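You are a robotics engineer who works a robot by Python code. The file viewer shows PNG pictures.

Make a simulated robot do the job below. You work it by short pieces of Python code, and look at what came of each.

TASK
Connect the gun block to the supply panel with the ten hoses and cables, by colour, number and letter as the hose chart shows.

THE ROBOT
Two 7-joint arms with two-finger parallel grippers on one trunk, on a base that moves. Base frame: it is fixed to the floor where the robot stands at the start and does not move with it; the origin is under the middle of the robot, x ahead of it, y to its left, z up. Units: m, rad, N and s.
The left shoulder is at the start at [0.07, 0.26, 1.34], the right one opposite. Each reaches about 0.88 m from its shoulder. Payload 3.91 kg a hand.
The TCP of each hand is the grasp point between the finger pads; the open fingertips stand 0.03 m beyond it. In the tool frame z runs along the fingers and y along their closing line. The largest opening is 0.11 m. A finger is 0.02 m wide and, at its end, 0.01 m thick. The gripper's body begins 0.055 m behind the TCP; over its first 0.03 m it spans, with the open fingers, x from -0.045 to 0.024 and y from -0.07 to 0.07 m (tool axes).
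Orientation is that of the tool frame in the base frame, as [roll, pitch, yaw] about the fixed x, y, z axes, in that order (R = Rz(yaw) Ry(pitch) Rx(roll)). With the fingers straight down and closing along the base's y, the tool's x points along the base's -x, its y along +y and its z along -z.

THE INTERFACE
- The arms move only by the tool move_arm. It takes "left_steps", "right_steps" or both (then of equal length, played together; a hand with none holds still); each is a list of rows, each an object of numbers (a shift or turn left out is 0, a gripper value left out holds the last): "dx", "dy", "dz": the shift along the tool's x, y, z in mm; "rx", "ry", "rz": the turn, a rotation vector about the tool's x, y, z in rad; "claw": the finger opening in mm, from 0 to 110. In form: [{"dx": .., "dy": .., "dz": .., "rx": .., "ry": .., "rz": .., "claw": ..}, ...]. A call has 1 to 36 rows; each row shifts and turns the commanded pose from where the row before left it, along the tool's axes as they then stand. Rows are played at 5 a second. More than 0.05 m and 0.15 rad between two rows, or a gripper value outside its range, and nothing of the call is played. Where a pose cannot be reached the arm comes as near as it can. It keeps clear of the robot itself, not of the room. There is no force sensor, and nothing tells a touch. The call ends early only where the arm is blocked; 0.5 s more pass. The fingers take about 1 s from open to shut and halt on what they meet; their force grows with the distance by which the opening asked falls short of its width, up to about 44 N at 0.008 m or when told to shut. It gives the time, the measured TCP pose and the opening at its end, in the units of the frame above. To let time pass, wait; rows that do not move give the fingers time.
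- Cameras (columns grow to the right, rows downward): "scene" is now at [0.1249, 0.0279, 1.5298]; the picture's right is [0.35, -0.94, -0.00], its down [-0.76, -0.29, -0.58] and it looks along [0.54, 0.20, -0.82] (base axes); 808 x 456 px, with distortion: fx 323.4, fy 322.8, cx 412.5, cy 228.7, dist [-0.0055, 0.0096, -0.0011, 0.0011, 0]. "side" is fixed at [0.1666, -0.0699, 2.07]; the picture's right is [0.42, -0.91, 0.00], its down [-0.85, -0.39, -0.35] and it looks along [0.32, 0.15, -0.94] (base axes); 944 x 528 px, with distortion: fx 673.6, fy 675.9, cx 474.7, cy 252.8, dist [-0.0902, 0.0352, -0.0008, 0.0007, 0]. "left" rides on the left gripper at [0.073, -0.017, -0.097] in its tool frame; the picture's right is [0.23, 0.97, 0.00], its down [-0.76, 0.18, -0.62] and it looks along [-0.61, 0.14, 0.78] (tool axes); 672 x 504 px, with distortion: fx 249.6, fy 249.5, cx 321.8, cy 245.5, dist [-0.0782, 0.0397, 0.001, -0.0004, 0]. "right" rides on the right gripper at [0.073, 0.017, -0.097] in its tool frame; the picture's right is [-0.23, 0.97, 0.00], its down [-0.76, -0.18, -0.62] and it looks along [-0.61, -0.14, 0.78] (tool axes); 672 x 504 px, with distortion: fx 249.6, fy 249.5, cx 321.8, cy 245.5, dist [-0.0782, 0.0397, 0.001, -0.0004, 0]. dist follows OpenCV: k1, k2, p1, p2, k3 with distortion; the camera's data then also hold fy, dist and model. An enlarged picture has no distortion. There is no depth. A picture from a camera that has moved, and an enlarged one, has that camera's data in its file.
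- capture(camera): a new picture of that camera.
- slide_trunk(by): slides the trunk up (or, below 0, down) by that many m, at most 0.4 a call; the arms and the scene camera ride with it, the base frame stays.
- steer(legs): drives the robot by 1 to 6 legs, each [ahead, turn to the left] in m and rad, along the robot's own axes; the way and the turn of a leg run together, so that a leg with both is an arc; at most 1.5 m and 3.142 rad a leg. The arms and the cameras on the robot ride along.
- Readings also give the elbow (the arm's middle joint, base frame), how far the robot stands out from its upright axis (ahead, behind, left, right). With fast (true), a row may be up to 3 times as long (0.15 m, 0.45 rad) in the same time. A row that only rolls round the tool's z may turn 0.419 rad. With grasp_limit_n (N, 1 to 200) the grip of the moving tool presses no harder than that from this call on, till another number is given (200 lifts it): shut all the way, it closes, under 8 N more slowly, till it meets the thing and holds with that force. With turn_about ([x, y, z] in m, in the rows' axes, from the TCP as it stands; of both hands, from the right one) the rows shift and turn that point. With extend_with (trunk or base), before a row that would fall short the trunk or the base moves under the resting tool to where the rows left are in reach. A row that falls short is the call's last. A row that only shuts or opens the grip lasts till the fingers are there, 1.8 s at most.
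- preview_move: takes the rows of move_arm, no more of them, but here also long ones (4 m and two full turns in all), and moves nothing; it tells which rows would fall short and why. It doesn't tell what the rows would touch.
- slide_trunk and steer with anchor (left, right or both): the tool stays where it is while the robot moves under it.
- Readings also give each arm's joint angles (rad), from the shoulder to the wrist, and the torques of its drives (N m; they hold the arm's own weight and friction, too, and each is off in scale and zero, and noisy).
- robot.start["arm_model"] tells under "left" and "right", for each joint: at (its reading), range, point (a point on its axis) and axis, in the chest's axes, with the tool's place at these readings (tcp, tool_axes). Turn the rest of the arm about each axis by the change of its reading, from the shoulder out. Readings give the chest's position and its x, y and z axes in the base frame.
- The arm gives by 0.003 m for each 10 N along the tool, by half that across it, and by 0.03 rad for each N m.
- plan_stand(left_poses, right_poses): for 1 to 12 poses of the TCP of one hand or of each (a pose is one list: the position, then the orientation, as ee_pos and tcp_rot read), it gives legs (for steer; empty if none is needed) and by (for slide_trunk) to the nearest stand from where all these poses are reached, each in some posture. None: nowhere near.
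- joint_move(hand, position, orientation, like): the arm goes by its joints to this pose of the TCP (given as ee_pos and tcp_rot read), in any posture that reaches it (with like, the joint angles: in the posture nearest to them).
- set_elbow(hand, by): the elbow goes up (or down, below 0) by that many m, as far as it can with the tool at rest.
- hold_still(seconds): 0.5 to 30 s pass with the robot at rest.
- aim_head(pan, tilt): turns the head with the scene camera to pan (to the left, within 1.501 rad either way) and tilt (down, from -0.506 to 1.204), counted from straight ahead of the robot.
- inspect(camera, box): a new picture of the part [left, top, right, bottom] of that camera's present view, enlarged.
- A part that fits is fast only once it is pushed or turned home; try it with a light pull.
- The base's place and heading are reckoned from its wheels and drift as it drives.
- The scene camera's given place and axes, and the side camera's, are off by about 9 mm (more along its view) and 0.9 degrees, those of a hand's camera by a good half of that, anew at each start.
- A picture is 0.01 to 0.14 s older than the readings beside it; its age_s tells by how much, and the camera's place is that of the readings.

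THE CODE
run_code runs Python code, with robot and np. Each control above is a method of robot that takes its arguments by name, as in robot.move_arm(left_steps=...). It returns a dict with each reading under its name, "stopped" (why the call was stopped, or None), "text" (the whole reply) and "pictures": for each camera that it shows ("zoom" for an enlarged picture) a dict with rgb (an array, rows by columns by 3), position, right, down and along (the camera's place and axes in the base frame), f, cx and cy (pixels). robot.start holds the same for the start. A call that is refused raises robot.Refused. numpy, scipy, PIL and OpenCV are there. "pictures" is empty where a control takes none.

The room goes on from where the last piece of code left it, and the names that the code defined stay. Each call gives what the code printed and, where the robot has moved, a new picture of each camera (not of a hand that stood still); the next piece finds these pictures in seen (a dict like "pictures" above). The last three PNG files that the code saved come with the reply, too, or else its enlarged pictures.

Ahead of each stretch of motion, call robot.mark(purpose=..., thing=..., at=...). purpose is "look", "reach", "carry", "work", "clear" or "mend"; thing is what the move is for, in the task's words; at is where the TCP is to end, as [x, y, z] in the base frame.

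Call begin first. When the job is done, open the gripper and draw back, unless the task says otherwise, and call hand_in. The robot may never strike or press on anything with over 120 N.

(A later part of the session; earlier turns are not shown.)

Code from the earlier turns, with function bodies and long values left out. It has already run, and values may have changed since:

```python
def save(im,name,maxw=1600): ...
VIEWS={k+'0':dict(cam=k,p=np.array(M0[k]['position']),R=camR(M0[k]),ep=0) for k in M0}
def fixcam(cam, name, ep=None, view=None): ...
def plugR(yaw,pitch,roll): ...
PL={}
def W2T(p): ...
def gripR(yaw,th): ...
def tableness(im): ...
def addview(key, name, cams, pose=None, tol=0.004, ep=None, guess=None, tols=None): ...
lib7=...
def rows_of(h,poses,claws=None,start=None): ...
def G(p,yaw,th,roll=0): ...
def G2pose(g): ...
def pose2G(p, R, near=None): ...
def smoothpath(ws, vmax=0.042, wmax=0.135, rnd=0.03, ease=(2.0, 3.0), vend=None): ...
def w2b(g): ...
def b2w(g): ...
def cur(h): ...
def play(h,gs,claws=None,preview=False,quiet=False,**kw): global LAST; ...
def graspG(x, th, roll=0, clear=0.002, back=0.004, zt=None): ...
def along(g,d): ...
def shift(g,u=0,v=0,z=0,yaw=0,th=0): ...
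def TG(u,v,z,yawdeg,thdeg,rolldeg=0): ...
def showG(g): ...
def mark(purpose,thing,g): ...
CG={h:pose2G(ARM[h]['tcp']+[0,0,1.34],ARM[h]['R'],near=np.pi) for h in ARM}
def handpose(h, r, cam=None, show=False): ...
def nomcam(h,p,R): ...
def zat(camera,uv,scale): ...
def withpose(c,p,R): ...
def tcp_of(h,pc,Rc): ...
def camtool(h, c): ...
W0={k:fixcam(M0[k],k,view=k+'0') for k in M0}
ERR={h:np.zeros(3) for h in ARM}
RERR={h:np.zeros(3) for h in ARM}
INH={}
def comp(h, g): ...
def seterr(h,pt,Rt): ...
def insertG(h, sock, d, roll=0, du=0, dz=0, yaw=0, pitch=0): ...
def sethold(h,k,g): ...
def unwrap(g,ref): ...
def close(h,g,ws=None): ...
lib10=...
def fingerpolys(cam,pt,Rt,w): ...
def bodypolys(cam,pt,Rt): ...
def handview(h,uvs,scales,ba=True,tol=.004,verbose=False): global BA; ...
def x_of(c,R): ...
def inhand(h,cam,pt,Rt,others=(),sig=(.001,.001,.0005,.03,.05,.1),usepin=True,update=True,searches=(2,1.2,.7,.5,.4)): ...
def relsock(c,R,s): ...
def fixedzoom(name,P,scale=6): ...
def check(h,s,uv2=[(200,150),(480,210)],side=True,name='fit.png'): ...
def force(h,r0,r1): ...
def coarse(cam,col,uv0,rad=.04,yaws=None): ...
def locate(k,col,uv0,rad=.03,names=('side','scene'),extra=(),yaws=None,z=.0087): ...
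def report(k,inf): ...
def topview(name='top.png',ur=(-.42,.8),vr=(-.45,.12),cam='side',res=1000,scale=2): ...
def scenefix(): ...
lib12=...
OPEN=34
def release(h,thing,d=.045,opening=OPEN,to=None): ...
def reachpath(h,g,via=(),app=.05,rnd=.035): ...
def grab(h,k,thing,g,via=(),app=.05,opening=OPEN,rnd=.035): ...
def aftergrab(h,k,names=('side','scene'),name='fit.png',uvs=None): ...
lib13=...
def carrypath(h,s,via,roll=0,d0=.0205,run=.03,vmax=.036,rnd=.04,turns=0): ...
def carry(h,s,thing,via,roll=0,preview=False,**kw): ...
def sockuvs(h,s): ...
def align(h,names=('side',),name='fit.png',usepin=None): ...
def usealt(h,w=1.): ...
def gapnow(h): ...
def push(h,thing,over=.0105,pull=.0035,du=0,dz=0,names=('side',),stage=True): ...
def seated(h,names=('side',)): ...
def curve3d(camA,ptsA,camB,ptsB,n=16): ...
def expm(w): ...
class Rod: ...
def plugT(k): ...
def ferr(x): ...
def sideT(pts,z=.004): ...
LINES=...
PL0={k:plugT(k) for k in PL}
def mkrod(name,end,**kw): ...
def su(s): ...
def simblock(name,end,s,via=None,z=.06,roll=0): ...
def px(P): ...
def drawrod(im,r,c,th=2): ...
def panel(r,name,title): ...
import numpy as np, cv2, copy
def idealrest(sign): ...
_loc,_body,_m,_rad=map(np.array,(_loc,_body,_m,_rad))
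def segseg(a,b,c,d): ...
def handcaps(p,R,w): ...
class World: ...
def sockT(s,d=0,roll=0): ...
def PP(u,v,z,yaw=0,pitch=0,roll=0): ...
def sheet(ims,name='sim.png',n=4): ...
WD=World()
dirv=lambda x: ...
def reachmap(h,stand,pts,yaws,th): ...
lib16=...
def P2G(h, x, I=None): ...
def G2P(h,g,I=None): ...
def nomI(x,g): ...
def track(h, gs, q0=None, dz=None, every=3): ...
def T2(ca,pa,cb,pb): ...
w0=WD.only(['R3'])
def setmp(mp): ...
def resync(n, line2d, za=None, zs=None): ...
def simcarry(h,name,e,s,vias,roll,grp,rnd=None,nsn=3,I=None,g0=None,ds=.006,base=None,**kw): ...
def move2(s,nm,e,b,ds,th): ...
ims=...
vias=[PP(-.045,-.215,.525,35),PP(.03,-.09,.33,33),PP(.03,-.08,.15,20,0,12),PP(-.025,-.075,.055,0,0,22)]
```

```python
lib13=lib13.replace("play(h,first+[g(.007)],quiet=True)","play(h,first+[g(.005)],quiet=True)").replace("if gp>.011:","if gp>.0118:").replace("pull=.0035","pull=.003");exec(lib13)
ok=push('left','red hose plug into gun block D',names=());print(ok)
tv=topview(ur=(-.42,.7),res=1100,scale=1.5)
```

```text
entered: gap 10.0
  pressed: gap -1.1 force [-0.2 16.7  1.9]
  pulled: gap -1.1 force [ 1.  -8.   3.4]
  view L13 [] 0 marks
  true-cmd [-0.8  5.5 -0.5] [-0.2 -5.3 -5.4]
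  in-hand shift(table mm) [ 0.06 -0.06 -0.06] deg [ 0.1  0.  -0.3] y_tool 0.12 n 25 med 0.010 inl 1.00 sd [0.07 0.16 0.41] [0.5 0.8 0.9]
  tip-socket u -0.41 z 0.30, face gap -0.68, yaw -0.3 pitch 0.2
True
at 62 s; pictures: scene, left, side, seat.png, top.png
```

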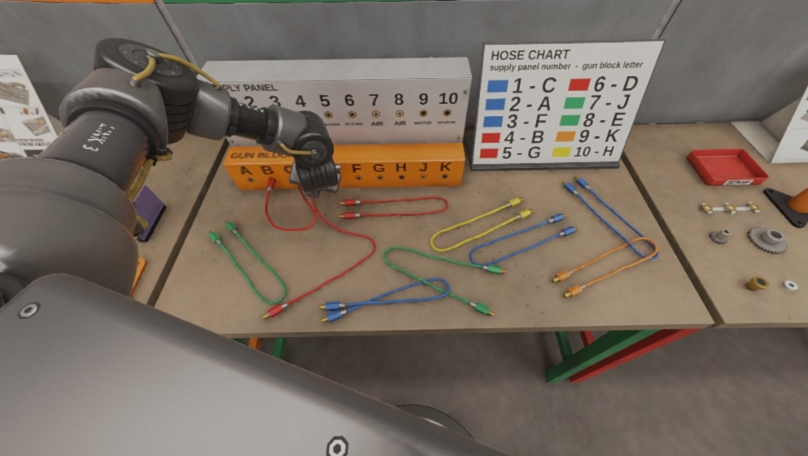

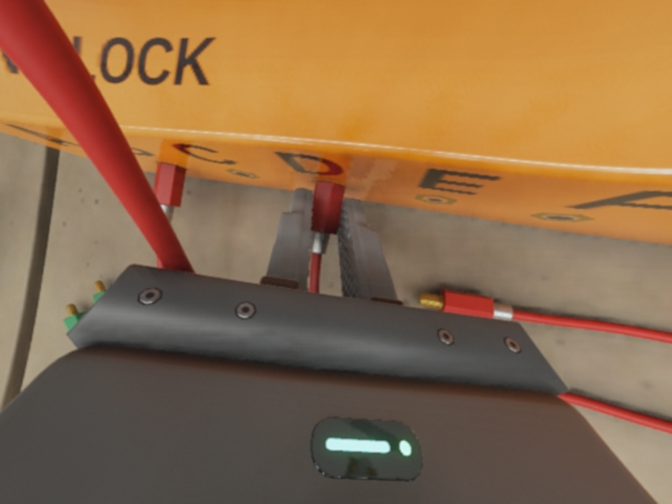

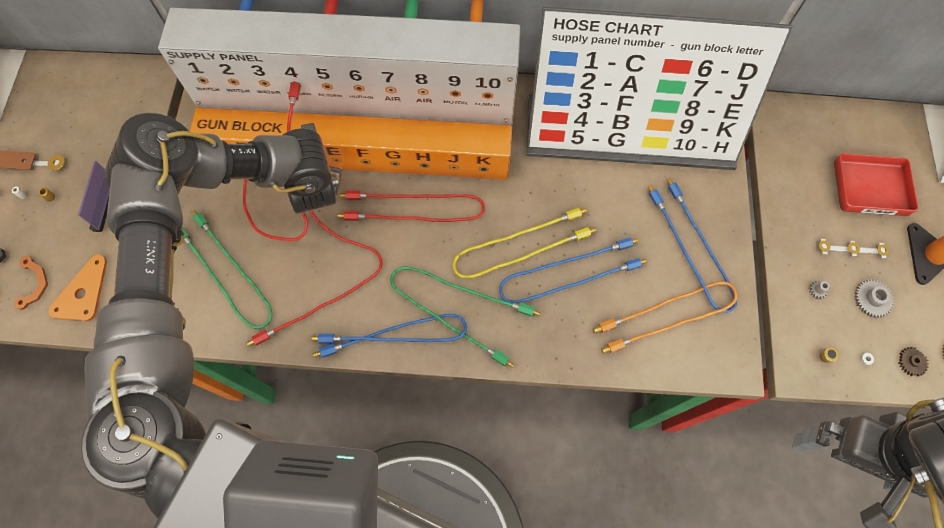

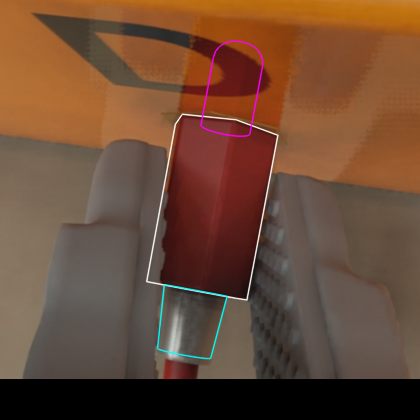

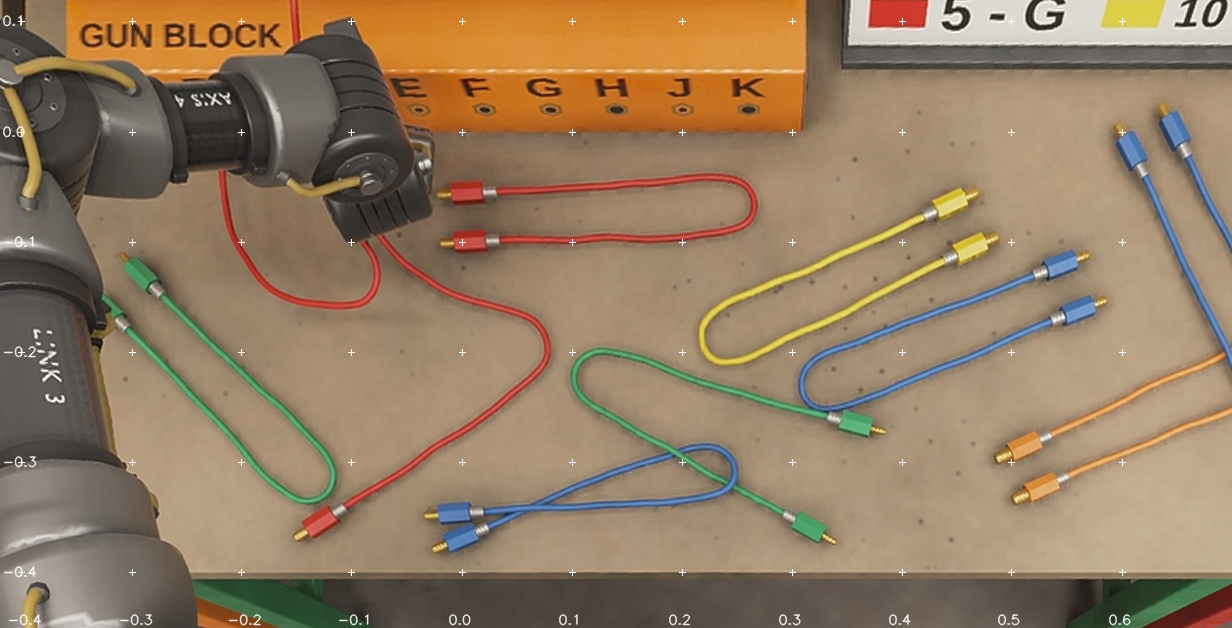

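```python
I3=INH['left'];gtop=P2G('left',PP(.245,-.2,.55,25))
for mu in(.35,.5):
    WD.mu=mu
    w,im,_=simcarry('left','R3',0,'D',vias,22,['R3','R1'],rnd=[.05,.06,.05,.035],nsn=1,g0=gtop,ds=.008)
    if mu==.35:wk=w
    else:wk2=w
    w=World();w.mu=mu;a,b=PL0['R1a'],PL0['R1b'];w.add('R1',np.array([[*ferr(a),.0085]]+[[*p,.0033] for p in LINES['R1']]+[[*ferr(b),.0085]]),dirv(a),dirv(b),1);w.settle(5)
    w.move('R1',0,[np.array([-.19,-.11,.04,-.33,0,0]),sockT('B',.033),sockT('B')]);w.tell()
```

```text
R3 fixed | [ -63 -301    8] [140   0   0]
  R1 fixed | fixed
  rows 28 max contact 0.38
  R1 fixed | [-101 -145    8] [-68   0   0]
  R3 fixed | [  -8 -286    8] [151   0   0]
  R1 fixed | fixed
  rows 28 max contact 0.38
  R1 fixed | [-117 -159    8] [-72   0   0]
at 62 s; pictures: none, as the robot has not moved
```

```python
WD.mu=.27
def setline(n,pa,pts,pb,zs=None,fix=(),turn=None):
    # pa,pb: plug poses (table frame); pts: traced points between
    f3=lambda x:np.r_[ferr(x),x[2]]
    ln=np.array([f3(pa)]+[[p[0],p[1],p[2] if len(p)>2 else .0033] for p in pts]+[f3(pb)]);i=WD.names.index(n)
    w=World();w.add(n,ln,dirv(pa),dirv(pb),1);WD.x[i],WD.R[i]=w.x[0],w.R[0];WD.fn[i]=_m*9.81
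    for e in(0,1):WD.fix.pop((n,e),None)
    for e in fix:WD.setfix(n,e,(pa,pb)[e])
    if turn:WD.rest[i]=idealrest(turn)
ims=locate('R3b','red',(-.13,-.355),.02)+locate('G1b','green',(-.288,-.132),.01,names=('side','scene'))
setline('R3',sockT('D'),[(-.075,-.09,.03),(-.03,-.138,.012),(.03,-.16),(.075,-.185),(.06,-.23),(0,-.272),(-.06,-.315)],plugT('R3b'),fix=(0,),turn=-.8)
setline('G2',plugT('G2a'),[(.27,-.242),(.2,-.222),(.14,-.2),(.105,-.21),(.11,-.245),(.16,-.272,.007),(.2,-.295,.011),(.245,-.32)],plugT('G2b'))
w=WD.only(['R3','G2','B1','R1']);w.settle(10);WD.merge(w)
thG=np.radians(40);gG=graspG(PL['G1b']['x'],thG);I=nomI(PL['G1b']['x'],gG)
vias=[PP(-.27,-.14,.12,42),PP(-.17,-.13,.3,25),PP(.0,-.1,.28,5),PP(.0,-.075,.07,0,0,8)]
w,im,path=simcarry('left','G1',1,'E',vias,10,['G1','R3','B1','R1'],rnd=[.05,.07,.06,.03],nsn=3,I=I,g0=gG);sheet(im)
```

```text
coarse [[1.576, -0.127, -0.356, 2.164], [1.571, -0.127, -0.356, 2.164]]
  R3b [-127.  -355.4    7.9] [122.7  -0.5  -0.3] n 346 med 0.025 inl 0.95 sd [0.03 0.07 0.14]
  coarse [[1.47, -0.291, -0.131, 0.768], [1.364, -0.292, -0.129, 0.768]]
  G1b [-288.5 -132.1    8. ] [44.6  0.1  0.5] n 279 med 0.047 inl 0.99 sd [0.06 0.14 0.19]
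  G1 [-199 -180    8] [76  0  0] | fixed
  R3 fixed | [-135 -360    8] [129   0   0]
  B1 [  -4 -348    8] [97 -1  0] | [   2 -371    8] [114   2   0]
  R1 fixed | fixed
  rows 24 max contact 0.16
at 62 s; pictures: sim.png
```

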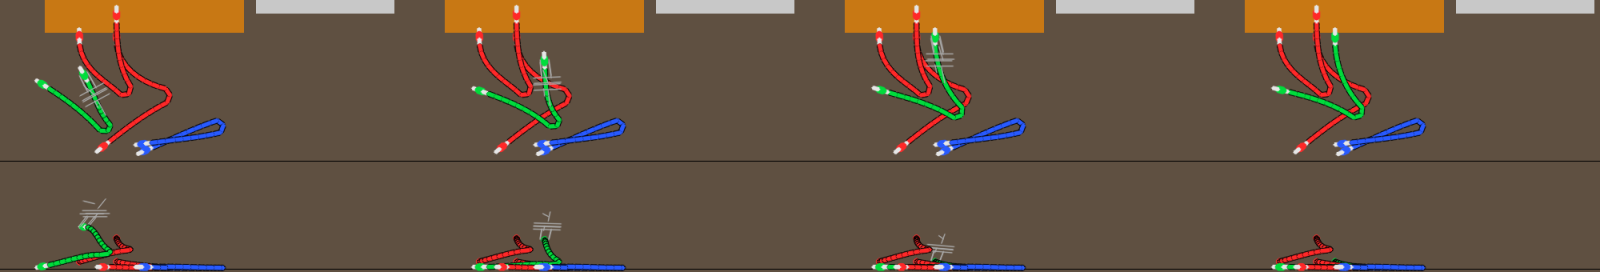

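```python
release('left','red hose plug in D',d=.05)
via=[TG(-.045,-.12,.22,8,37,10),TG(-.17,-.17,.25,30,40)]
print(len(reachpath('left',gG,via,.07,.05)));track('left',reachpath('left',gG,via,.07,.05))
w=grab('left','G1b','left green hose plug',gG,via=via,app=.07,rnd=.05)
cams=aftergrab('left','G1b')
```

```text
15
  margins 5:0.21 5:0.10 3:0.03 3:0.12 3:0.24 3:0.33
left t=68.0 stopped None err(table mm) [2.  0.3 0.1] rot mrad [-1.1  3.8 -1.8] grip 17.4 q [ 1.26  1.15 -2.1   1.71 -0.85 -0.92  0.11]
  view L14 ['A'] 10 marks
  true-cmd [ 1.   0.2 -0.3] [-1.1  3.6 -2.2]
  in-hand shift(table mm) [ 0.24 -0.27  0.03] deg [0.5 0.4 1.4] y_tool -0.02 n 76 med 0.075 inl 0.99 sd [0.12 0.09 0.28] [0.3 0.4 1.5]
  in tool: c [-1.8  -0.02 28.76] tilt to axis 39.6 skew -0.5 grip 17.4
at 68 s; pictures: scene, left, side, fit.png
```

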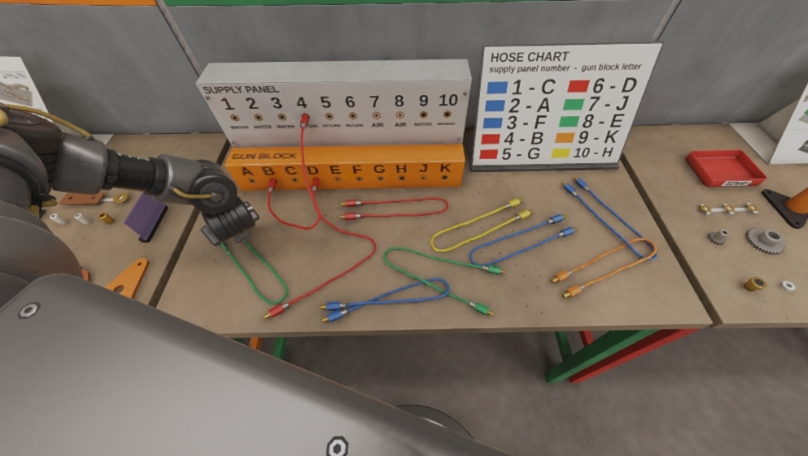

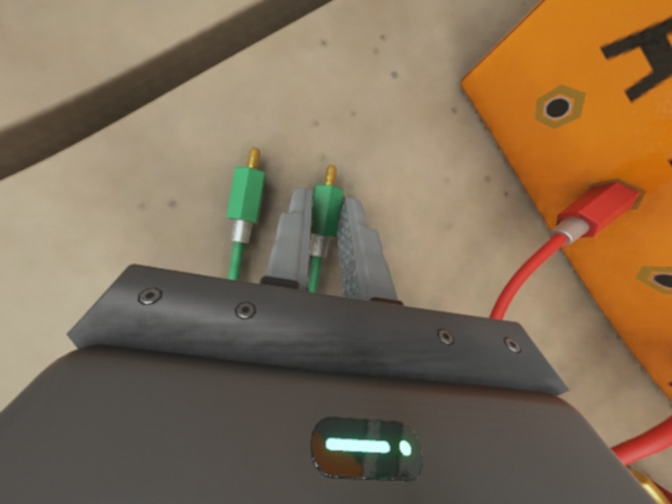

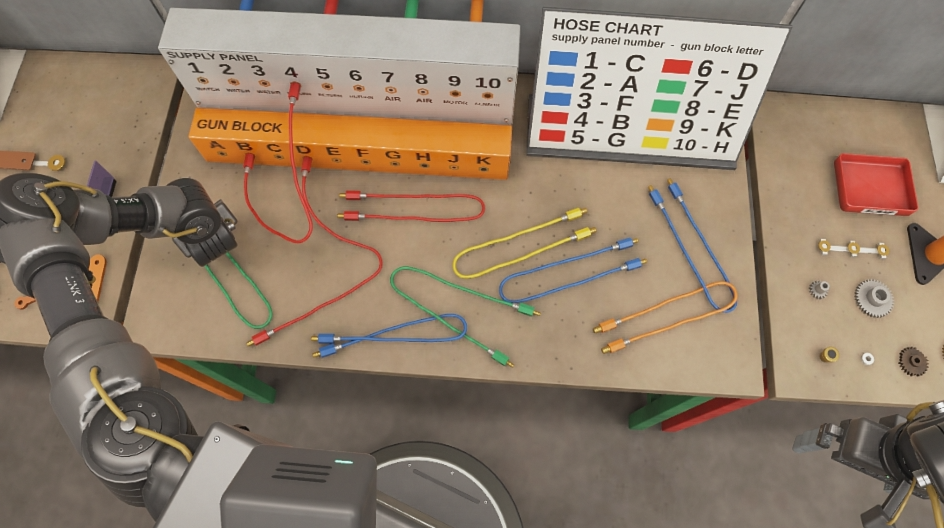

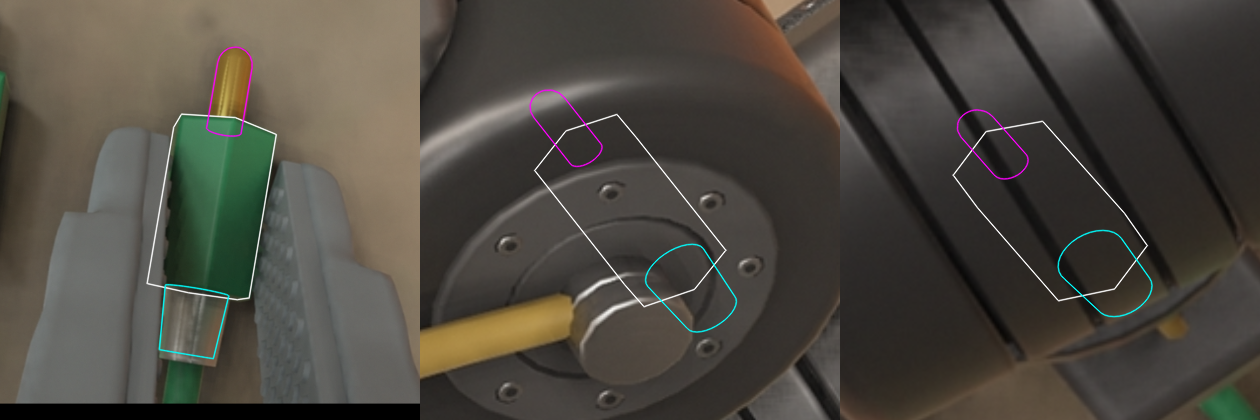

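```python
lib10=lib10.replace("size=420,half=.036","size=300,half=.036").replace("return c,R,[drawplug","I['fit']=inf;I['shift']=(c-x0[:3]);return c,R,[drawplug").replace("NV=[1]","");exec(lib10)
def sane(h):
    I=INH[h];f=I['fit'];ok=f['n']>=15 and f['inl']>.7 and np.linalg.norm(I['shift'])<.0012 and np.linalg.norm(ERR[h])<.003
    if not ok:print('CHECK ALIGNMENT')
    return ok
carry('left','E','green hose plug to gun block E',[P2G('left',v) for v in vias],roll=np.radians(10),rnd=[.05,.07,.06,.03])
cams=align('left',names=())
if sane('left'):
    usealt('left',.5);print(push('left','green hose plug into gun block E',names=()))
```

```text
left t=73.3 stopped None err(table mm) [-1.9  1.6  2.7] rot mrad [2.1 0.3 1.4] grip 17.3 q [ 1.45  0.73 -2.17  1.65 -0.79 -0.85 -0.43]
  view L15 ['C', 'E', 'F', 'G'] 1 marks
  true-cmd [-1.   0.8  1.8] [ 1.   0.9 -0.9]
  tip-socket u -0.97 z 1.67, face gap 19.67, yaw -0.1 pitch 0.1
  in-hand shift(table mm) [ 0.16 -0.21 -0.04] deg [ 0.1  0.1 -0.6] y_tool 0.15 n 22 med 0.025 inl 1.00 sd [0.1  0.11 0.29] [0.4 0.7 1.5]
  tip-socket u -0.86 z 1.68, face gap 19.88, yaw 0.0 pitch 0.2
  entered: gap 7.1
  pressed: gap -1.5 force [ 4.5 18.6 -4.9]
  pulled: gap 0.8 force [ 5.3 -5.6 -3.9]
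  view L16 [] 1 marks
  true-cmd [-0.7  3.6  0.6] [11.1  7.   6.1]
  in-hand shift(table mm) [ 0.14 -0.02 -0.08] deg [ 0.2  0.1 -0.8] y_tool 0.22 n 23 med 0.023 inl 0.96 sd [0.13 0.12 0.44] [0.4 1.  1.5]
  tip-socket u -0.08 z -0.76, face gap -0.02, yaw 0.6 pitch 0.7
True
at 77 s; pictures: scene, left, side, fit.png, seat.png
```

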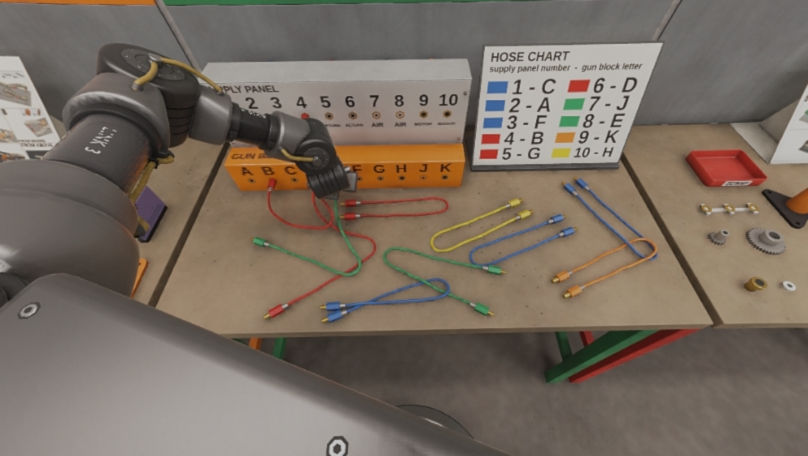

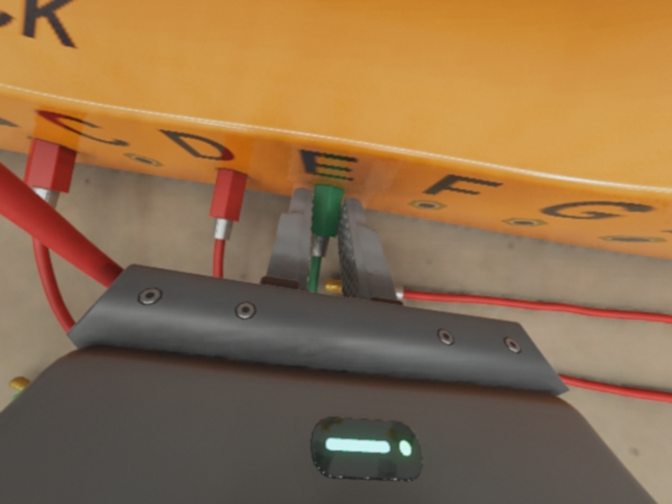

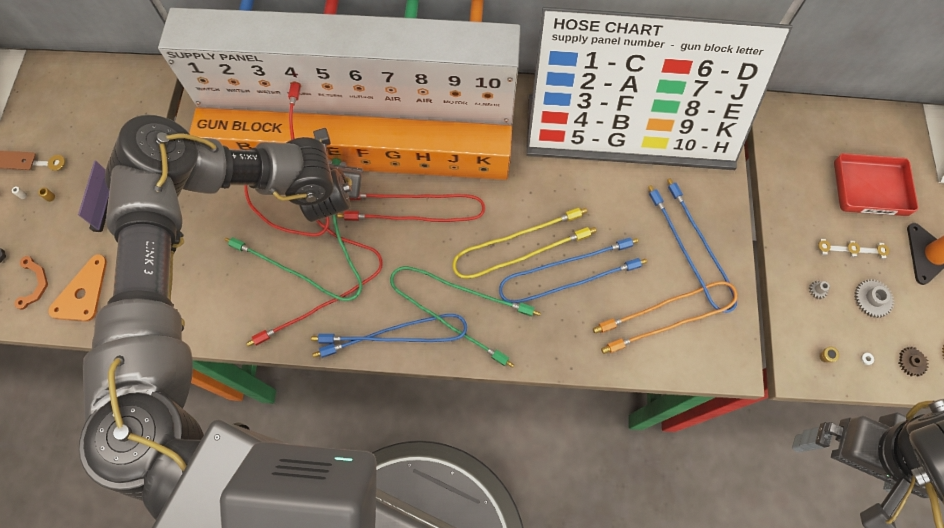

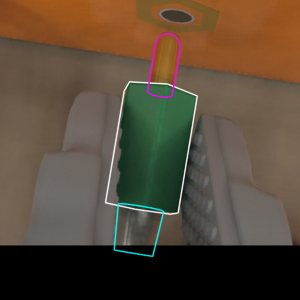

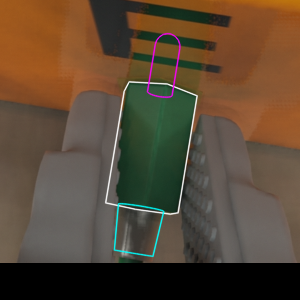

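```python
WD.merge(w if isinstance(w,World) else WD.only([])) if False else None
ims=locate('G1a','green',(-.21,-.17),.03)
setline('G1',plugT('G1a'),[(-.14,-.205),(-.08,-.235),(-.02,-.262,.008),(.025,-.265,.01),(.038,-.235,.01),(.015,-.18,.012),(-.015,-.11,.028)],sockT('E'),fix=(1,))
wq=WD.only(['G1','R3']);wq.settle(10);WD.merge(wq)
thR=np.radians(33);rl=np.radians(-9);gG=graspG(PL['R2a']['x'],thR,roll=rl,clear=.003);I=nomI(PL['R2a']['x'],gG)
def boxclear(g,w=.034):
    p,R=G2pose(g);P=np.array([[x,y,z] for x in(-.036,.026) for y in(-.057,.057) for z in(-.055,-.075,-.11)]+[[x,y,.03] for x in(-.01,.01) for y in(-w/2-.008,w/2+.008,-w/2,w/2)])
    T_=W2T(p+P@R.T);d=np.where(T_[:,2]<.1,-T_[:,1],np.hypot(np.minimum(T_[:,1],0),T_[:,2]-.1));return 'block %.1f table %.1f'%(d.min()*1e3,T_[:,2].min()*1e3)
for r_ in(0,-5,-9):print(r_,boxclear(graspG(PL['R2a']['x'],thR,roll=np.radians(r_),clear=.003)))
ims=[]
for vias in([PP(.03,-.07,.1,85,0,-9),PP(.1,-.09,.16,35),PP(.087,-.075,.06,0)],[PP(.04,-.07,.06,85,0,-9),PP(.15,-.1,.08,45),PP(.1,-.08,.05,0)]):
    wq,im,path=simcarry('left','R2',0,'G',vias,0,['R2','G1','R3','G2','Y'],rnd=[.04,.05,.03],nsn=3,I=I,g0=gG);ims+=im
sheet(ims)
```

```text
coarse [[1.579, -0.208, -0.177, 1.187], [1.519, -0.209, -0.176, 1.187]]
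  G1a [-206.9 -176.3    7.5] [69.1  0.3  0.1] n 301 med 0.034 inl 0.97 sd [0.04 0.09 0.13]
0 block -3.4 table 3.0
-5 block 2.1 table 0.8
-9 block 6.2 table -0.9
  R2 fixed | [  18 -103    8] [64  0  0]
  G1 [-213 -172    8] [74  0  0] | fixed
  R3 fixed | [-132 -358    8] [128   0   0]
  G2 [ 359 -269    8] [-100    0    0] | [ 313 -362    8] [-125    0    0]
  Y [440 -69   8] [-54   0   0] | [ 465 -106    8] [-56   0   0]
  rows 18 max contact 0.08
  R2 fixed | [ 20 -79   8] [50  0  0]
  G1 [-213 -172    8] [74  0  0] | fixed
  R3 fixed | [-132 -358    8] [128   0   0]
  G2 [ 358 -269    8] [-104    0    0] | [ 313 -363    8] [-126    0    0]
  Y [441 -69   8] [-58   0   0] | [ 464 -107    8] [-60   1   0]
  rows 18 max contact 0.13
at 77 s; pictures: sim.png
```

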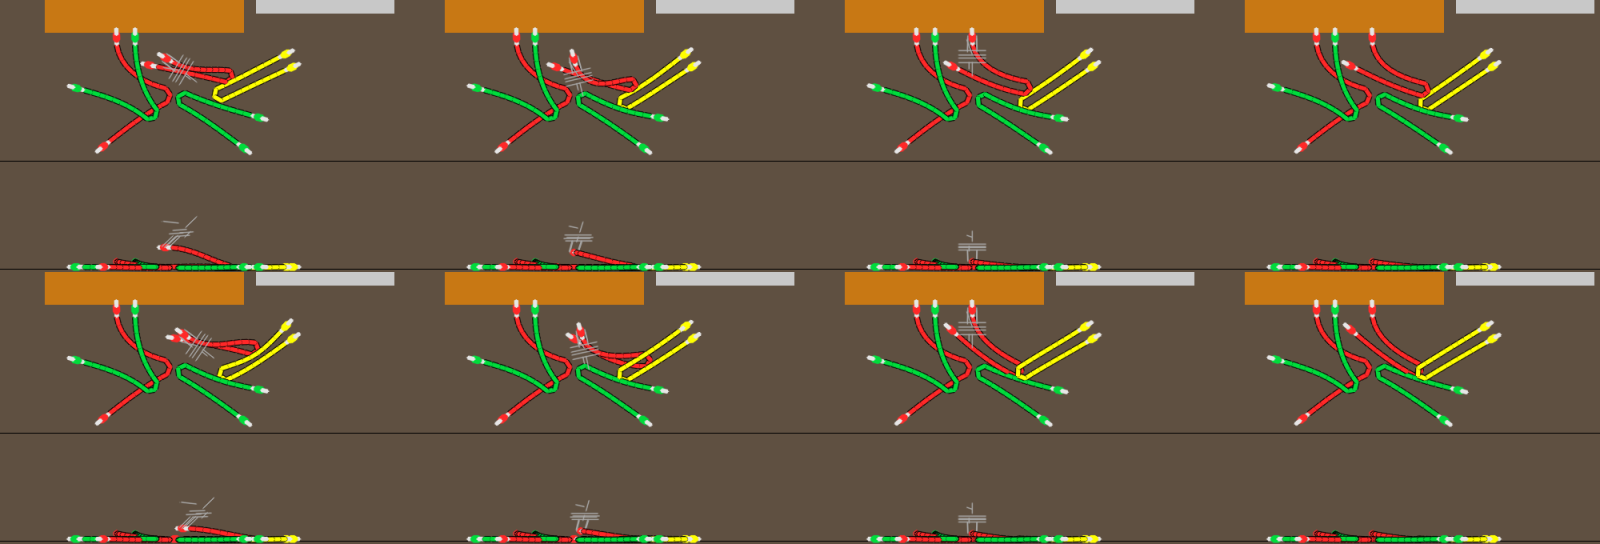

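```python
release('left','green hose plug in E',d=.045,opening=30)
ims=locate('R2a','red',(.007,-.058),.01,names=('scene',),extra=[W0['side']])
x=PL['R2a']['x'].copy();x[3]-=np.radians(4)
gG=graspG(x,thR,roll=np.radians(-5),clear=.003);print(boxclear(gG,.03))
via=[TG(.03,-.115,.125,55,35,-3)]
rp=reachpath('left',gG,via,.055,.03);print([boxclear(g,.03) for g in rp[-7:]]);track('left',rp)
w=grab('left','R2a','last red hose plug',gG,via=via,app=.055,rnd=.03,opening=30)
cams=aftergrab('left','R2a')
```

```text
coarse [[1.441, 0.006, -0.058, 1.606], [1.512, 0.007, -0.059, 1.606]]
  R2a [  7.5 -58.6   9.3] [93.3  0.   0.4] n 322 med 0.060 inl 0.90 sd [0.06 0.06 0.1 ]
block 7.2 table 1.0
['block 63.8 table 75.3', 'block 53.4 table 65.1', 'block 31.8 table 54.8', 'block 11.8 table 35.6', 'block 8.6 table 16.3', 'block 7.6 table 4.8', 'block 7.2 table 1.0']
  margins 5:0.43 5:0.07 5:0.10 5:0.09 5:0.09 5:0.14 5:0.14
left t=82.9 stopped None err(table mm) [1.1 1.2 0.9] rot mrad [-1.3  3.5  0.6] grip 17.3 q [ 1.35  0.09 -2.4   0.66 -1.32  0.14  1.08]
  view L17 [] 2 marks
  true-cmd [1.4 0.4 0. ] [-0.7  2.7  0.5]
  in-hand shift(table mm) [-0.39 -0.05 -0.92] deg [-0.1 -0.5  4. ] y_tool -0.13 n 172 med 0.084 inl 0.89 sd [0.09 0.06 0.15] [0.3 0.4 1.2]
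  in tool: c [ 0.06 -0.13 30.1 ] tilt to axis 33.6 skew 0.1 grip 17.3
at 83 s; pictures: scene, left, side, fit.png
```

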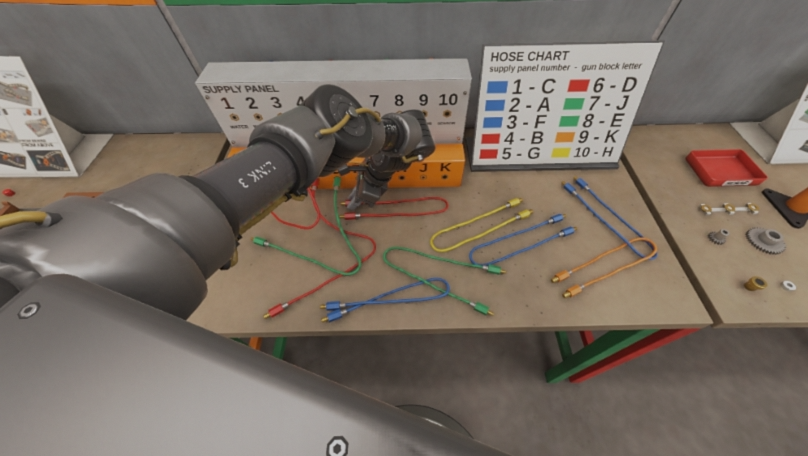

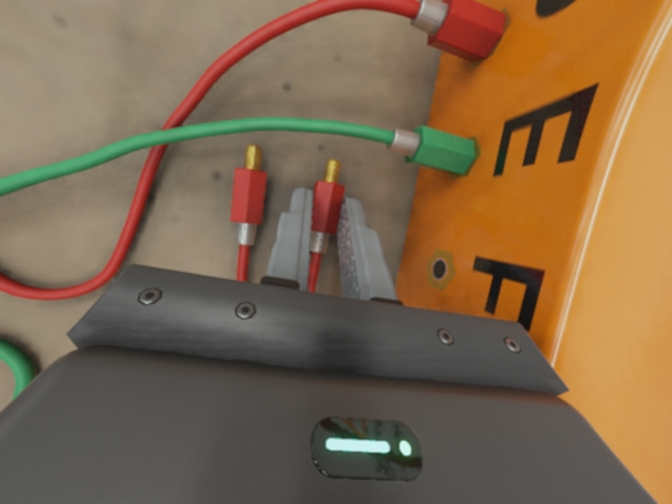

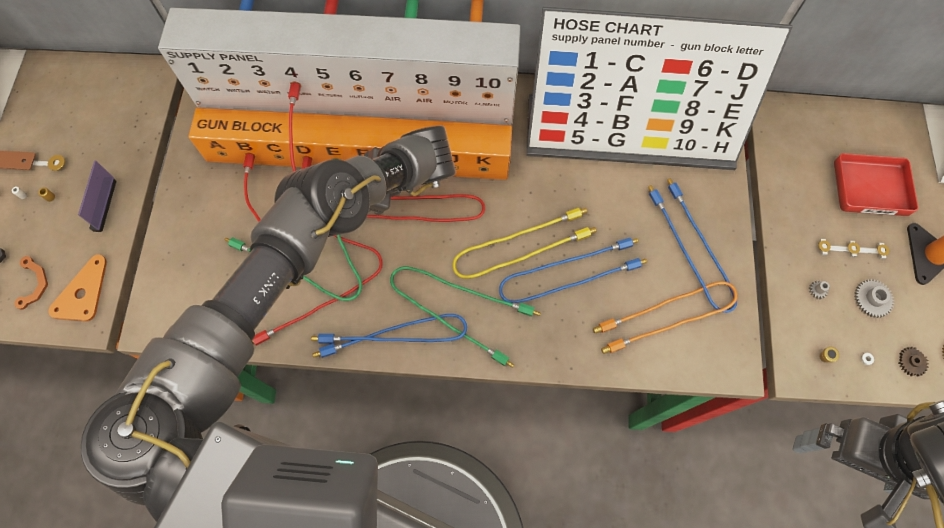

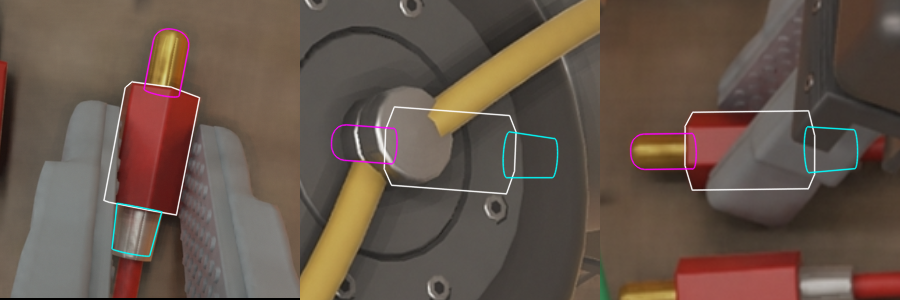

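```python
vias=[PP(.03,-.078,.1,82,0,-5),PP(.095,-.09,.19,35),PP(.087,-.075,.06,0)]
carry('left','G','red hose plug to gun block G',[P2G('left',v) for v in vias],roll=0,rnd=[.04,.05,.03])
cams=align('left',names=())
if sane('left'):
    usealt('left',.5);print(push('left','red hose plug into gun block G',names=()))
```

```text
left t=86.9 stopped None err(table mm) [ 1.3 -1.2  0.7] rot mrad [-3.7  4.7 -2.1] grip 0.0 q [ 1.48  0.52 -2.15  1.53 -0.82 -0.63 -0.23]
  view L18 ['F', 'G', 'H'] 1 marks
  true-cmd [ 0.6 -1.5  0. ] [-3.1  4.4 -2.6]
  tip-socket u 0.56 z -0.23, face gap 21.96, yaw -0.1 pitch -0.2
  in-hand shift(table mm) [0. 0. 0.] deg [0. 0. 0.] y_tool -0.13 n 0 med 9.000 inl 0.00 sd [1.  1.  0.3] [0.5 0.7 1.7]
  tip-socket u 0.56 z -0.23, face gap 21.96, yaw -0.1 pitch -0.2
CHECK ALIGNMENT
at 87 s; pictures: scene, left, side, fit.png
```

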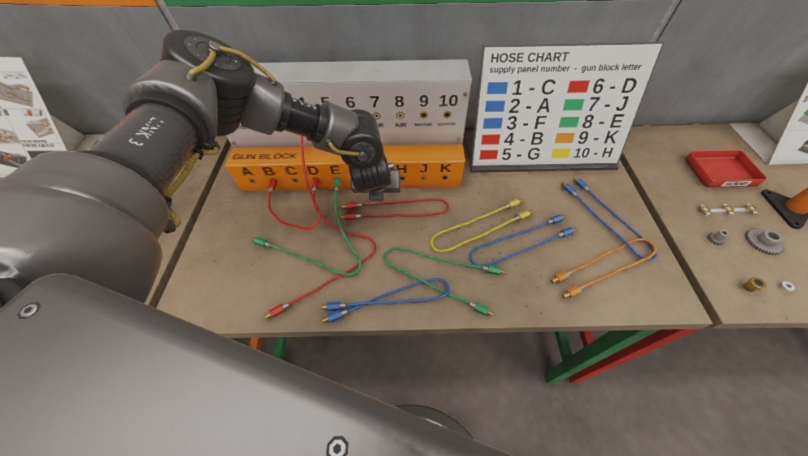

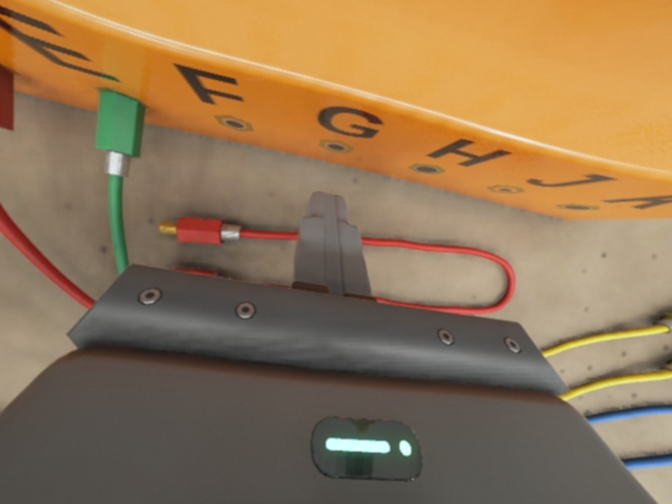

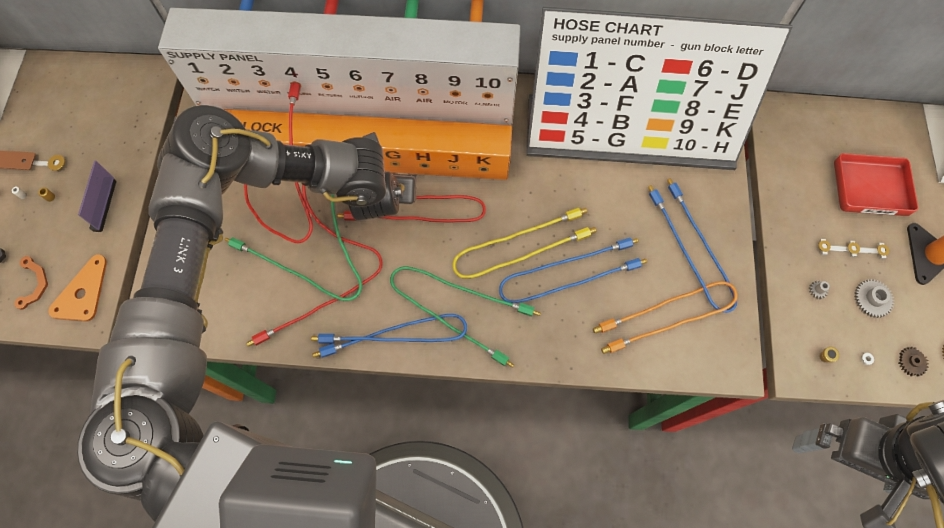

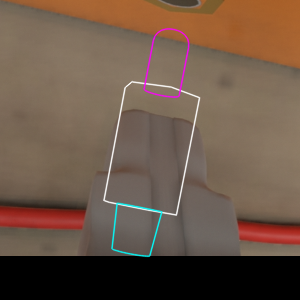

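```python
INH.pop('left');ERR['left']*=0;RERR['left']*=0
lc=fixcam(withpose(zat('left',(205,235),4),VIEWS['L18']['p'],VIEWS['L18']['R']),'left',view='L18')
ims=locate('R2a','red',(.01,-.065),.02,names=('scene',),extra=[lc]);save(np.hstack(ims),'fit.png')
for dy in(0,4,8):
    x=PL['R2a']['x'].copy();x[3]-=np.radians(dy)
    for th_ in(33,40):print(dy,th_,boxclear(graspG(x,np.radians(th_),clear=.0008,back=.0035),.03))
```

```text
coarse [[1.428, 0.01, -0.065, 1.676], [1.473, 0.009, -0.066, 1.676]]
  R2a [ 10.  -65.    8.5] [95.9  0.3 -0.7] n 331 med 0.045 inl 0.95 sd [0.02 0.04 0.04]
0 33 block -0.5 table 0.8
0 40 block -3.6 table 0.8
4 33 block 5.1 table 0.8
4 40 block 4.1 table 0.8
8 33 block 8.8 table 0.8
8 40 block 9.2 table 0.8
at 87 s; pictures: fit.png
```

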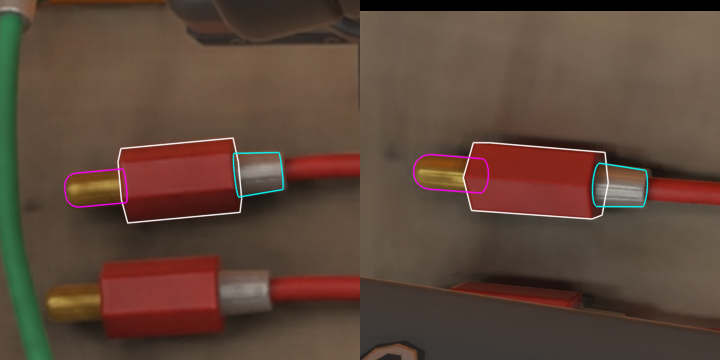

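```python
lib7=lib7.replace("clear=.002,back=.004","clear=.0008,back=.0035").replace("LOG=[]\n","");exec(lib7)
lib12=lib12.replace("def grab(h,k,thing,g,via=(),app=.05,opening=OPEN,rnd=.035):\n    mark('reach',thing,g)","def grab(h,k,thing,g,via=(),app=.05,opening=OPEN,rnd=.035,purpose='reach'):\n    mark(purpose,thing,g)")
lib12=lib12.replace("'skew %.1f'","'pad below axis %.1f'%(((np.array([-.01,0,.03])-I['c'])@-(np.eye(3)-np.outer(I['R'][:,0],I['R'][:,0]))@np.array([I['R'][2,0],0,-I['R'][0,0]]))*1e3),'skew %.1f'");exec(lib12)
x=PL['R2a']['x'].copy();x[3]-=np.radians(6);thR=np.radians(36)
gG=graspG(x,thR)
via=[TG(.08,-.095,.1,60,35,0)]
rp=reachpath('left',gG,via,.05,.025);print([boxclear(g,.027) for g in rp]);track('left',rp)
w=grab('left','R2a','last red hose plug, slipped out',gG,via=via,app=.05,rnd=.025,opening=27,purpose='mend')
cams=aftergrab('left','R2a',names=('scene',))
```

```text
['block 27.0 table 37.9', 'block 30.0 table 42.0', 'block 33.4 table 46.1', 'block 37.4 table 50.2', 'block 41.8 table 54.3', 'block 46.9 table 58.4', 'block 52.5 table 62.5', 'block 58.6 table 66.6', 'block 61.5 table 67.3', 'block 56.4 table 61.0', 'block 38.0 table 53.9', 'block 20.8 table 46.9', 'block 9.3 table 33.3', 'block 8.1 table 15.3', 'block 8.0 table 4.4', 'block 8.0 table 0.8']
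  margins 3:0.48 5:0.19 5:0.08 5:0.06 !3:0.03 !3:0.03 !3:0.03
left t=89.9 stopped None err(table mm) [24.4 -2.8 34.6] rot mrad [-6.2 -4.3 -5.8] grip 27.0 q [ 1.3  -0.09 -2.58  0.32 -1.46  0.42  0.85]
clock: 89.9
left_ee_pos: [0.5969, 0.3333, 0.9139]
left_tcp_rot: [-3.134, -0.624, 1.923]
left_grip_width: 0.027
left_joint angles: [1.3, -0.089, -2.583, 0.321, -1.457, 0.419, 0.853]
left_joint torques: [23.9, -1.97, -0.33, -2.39, -0.83, -0.28, 0.36]
left_elbow: [0.426, 0.2105, 1.2131]
left hand out of reach, approached as far as the arm can: row 14 (row 14: joint 3, 5 at its end (1 is at the shoulder); short by 0.024 m and 0.017 rad)
right_ee_pos: [0.3976, -0.48, 1.2413]
right_tcp_rot: [-3.141, 0.001, -3.14]
right_grip_width: 0.1098
right_joint angles: [-0.305, 2.22, 0.319, 2.037, -1.218, 0.517, 2.337]
right_joint torques: [11.35, 14.66, 6.01, -3.12, -0.02, 0.21, -0.15]
right_elbow: [0.1706, -0.5565, 1.5505]
left joints allow a turn about the tool's z of: [3.84, -2.094]
trunk travel left (down, up): [-0.847, 0.093]
robot x, y, heading: [0.0019, -0.0002, 0.003]
stands out: [0.695, 0.284, 0.365, 0.64]
chest position: [0.0003, -0.0001, 1.3362]
chest axes: [[1.0, 0.0001, -0.0002], [-0.0001, 1.0, 0.0002], [0.0002, -0.0002, 1.0]]
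head pan, tilt: [0.358, 0.955]
Traceback (most recent call last):
  File "code61", line 9, in <module>
    w=grab('left','R2a','last red hose plug, slipped out',gG,via=via,app=.05,rnd=.025,opening=27,purpose='mend')
RuntimeError: move ended short
at 90 s; pictures: scene, left, side
```

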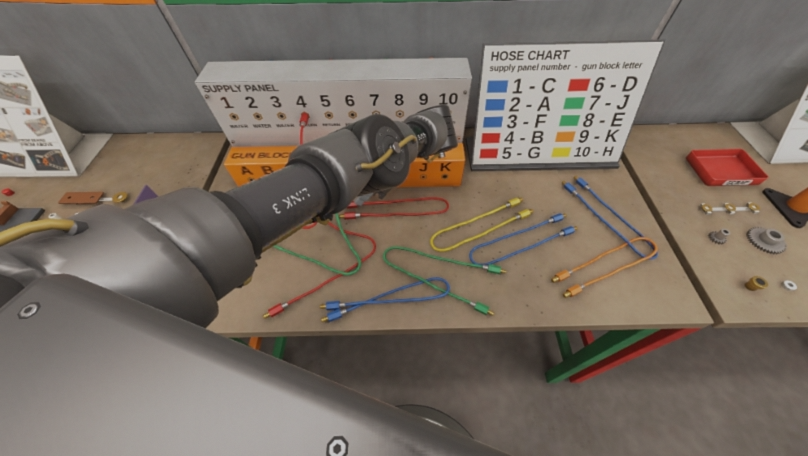

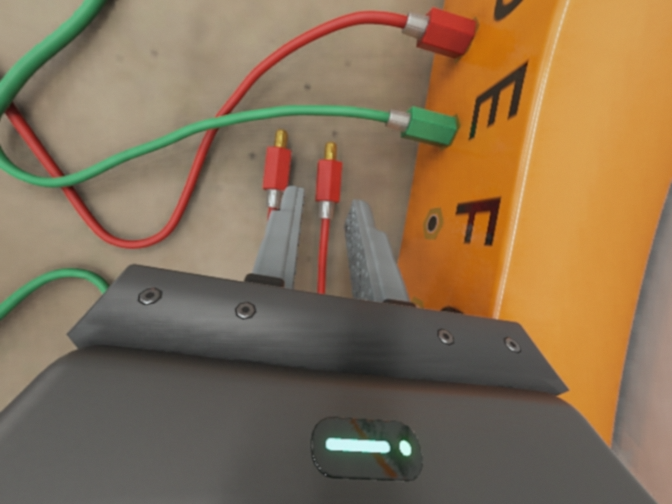

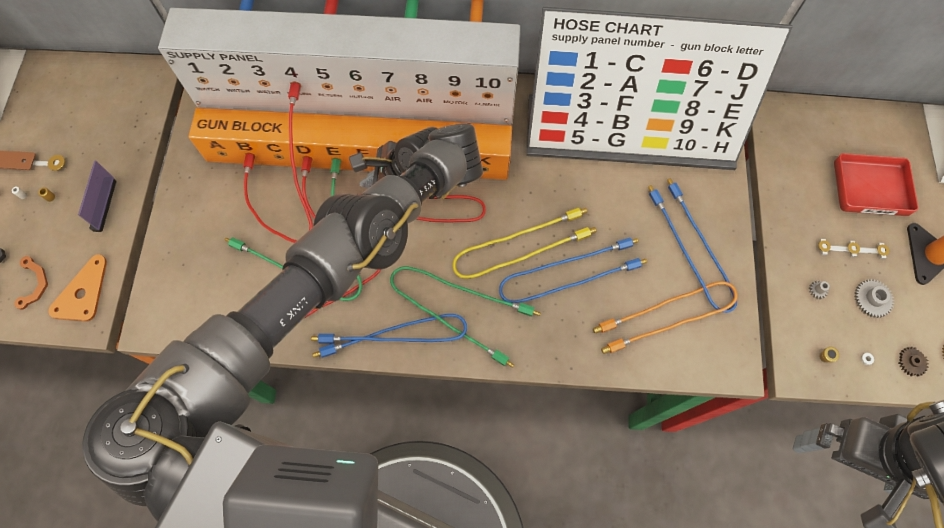

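```python
lib16=lib16.replace("    print('  margins',' '.join(out));return q","    print('  margins',' '.join(out));track.ok=not any('!' in o for o in out);return q");exec(lib16)
def resync_cmd(h):
    cam=robot.capture(camera=h)['pictures'][h];p,R=handpose(h,LAST,cam);CG[h]=pose2G(p,R,near=CG[h][3]);print(showG(cur(h)))
resync_cmd('left')
for th_ in(28,30,32):
    gG=graspG(x,np.radians(th_));rp=smoothpath([cur('left'),along(gG,-.022),gG],vmax=.015,rnd=.01,ease=(1.5,3));print(th_,boxclear(gG,.027));track('left',rp,every=1)
gG=graspG(x,np.radians(30));rp=smoothpath([cur('left'),along(gG,-.022),gG],vmax=.015,rnd=.01,ease=(1.5,3));r=play('left',rp,preview=True)
```

```text
(array([ 49.5, -68.3,  65. ]), array([89.5, 35.8,  0.3]))
28 block 8.0 table 0.8
  margins 5:0.05 5:0.08 5:0.12 5:0.14 5:0.15 5:0.15 5:0.15
30 block 8.0 table 0.8
  margins 3:0.03 5:0.08 5:0.11 5:0.13 5:0.13 5:0.14 5:0.13
32 block 8.0 table 0.8
  margins 3:0.03 5:0.08 5:0.11 3:0.11 3:0.11 3:0.10
6 rows; every row is in reach
at 90 s; pictures: scene, side
```

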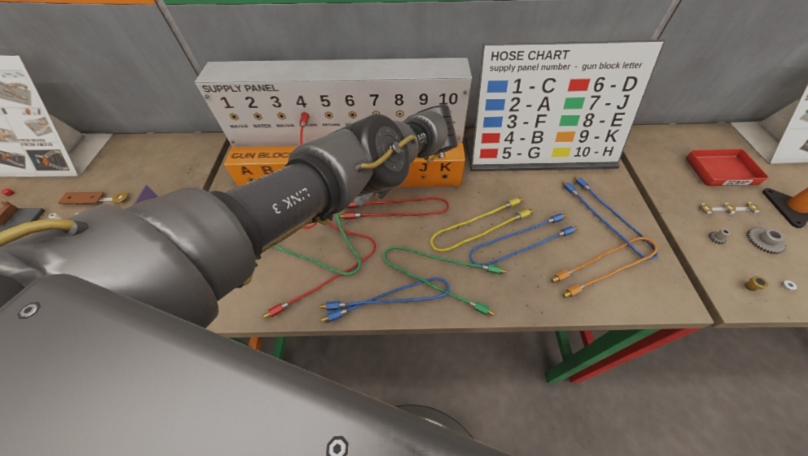

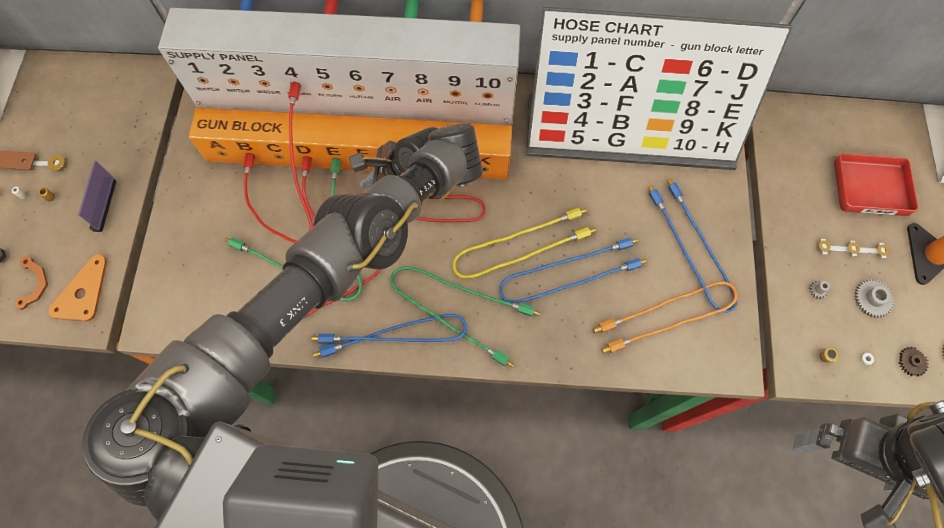

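```python
pre=along(gG,-.026)
r=play('left',smoothpath([cur('left'),pre],vmax=.015,ease=(1,1.5)))
cam=r['pictures'].get('left') or robot.capture(camera='left')['pictures']['left']
p,R=handpose('left',r,cam,True);e=p-CG['left'][:3]
if np.linalg.norm(e)<.004:
    path=smoothpath([cur('left'),gG],vmax=.012,ease=(1,2.5))
    r=play('left',path+[path[-1]],[None]*len(path)+[0]);sethold('left','R2a',gG)
    cams=aftergrab('left','R2a',names=('scene',))
```

```text
left t=90.7 stopped None err(table mm) [ 0.4 -1.5  1.5] rot mrad [ 5.7  3.4 -8.5] grip 27.0 q [ 1.36  0.1  -2.24  0.61 -1.42  0.11  0.94]
   tcp [ 0.4 -1.5  1.5] [ 5.7  3.4 -8.5]
   cam [ 0.  -0.9  1.2] [  4.8   4.4 -10.6]
   fk [ 1.3 -1.3  1.9] [  5.8   3.4 -10.2]
left t=92.5 stopped None err(table mm) [-0.5 -0.8  2. ] rot mrad [ 5.7  1.4 -6.5] grip 17.4 q [ 1.31  0.1  -2.27  0.54 -1.37  0.13  0.91]
  view L19 [] 2 marks
  true-cmd [-0.4 -0.5  0.8] [ 5.1  2.4 -8.4]
  in-hand shift(table mm) [0.08 0.05 0.1 ] deg [-0.5 -0.2  1.7] y_tool 0.05 n 146 med 0.091 inl 0.90 sd [0.09 0.07 0.16] [0.3 0.4 1.4]
  in tool: c [-1.08  0.05 27.1 ] tilt to axis 30.0 pad below axis 7.0 skew 0.5 grip 17.4
at 93 s; pictures: scene, left, side, fit.png
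```

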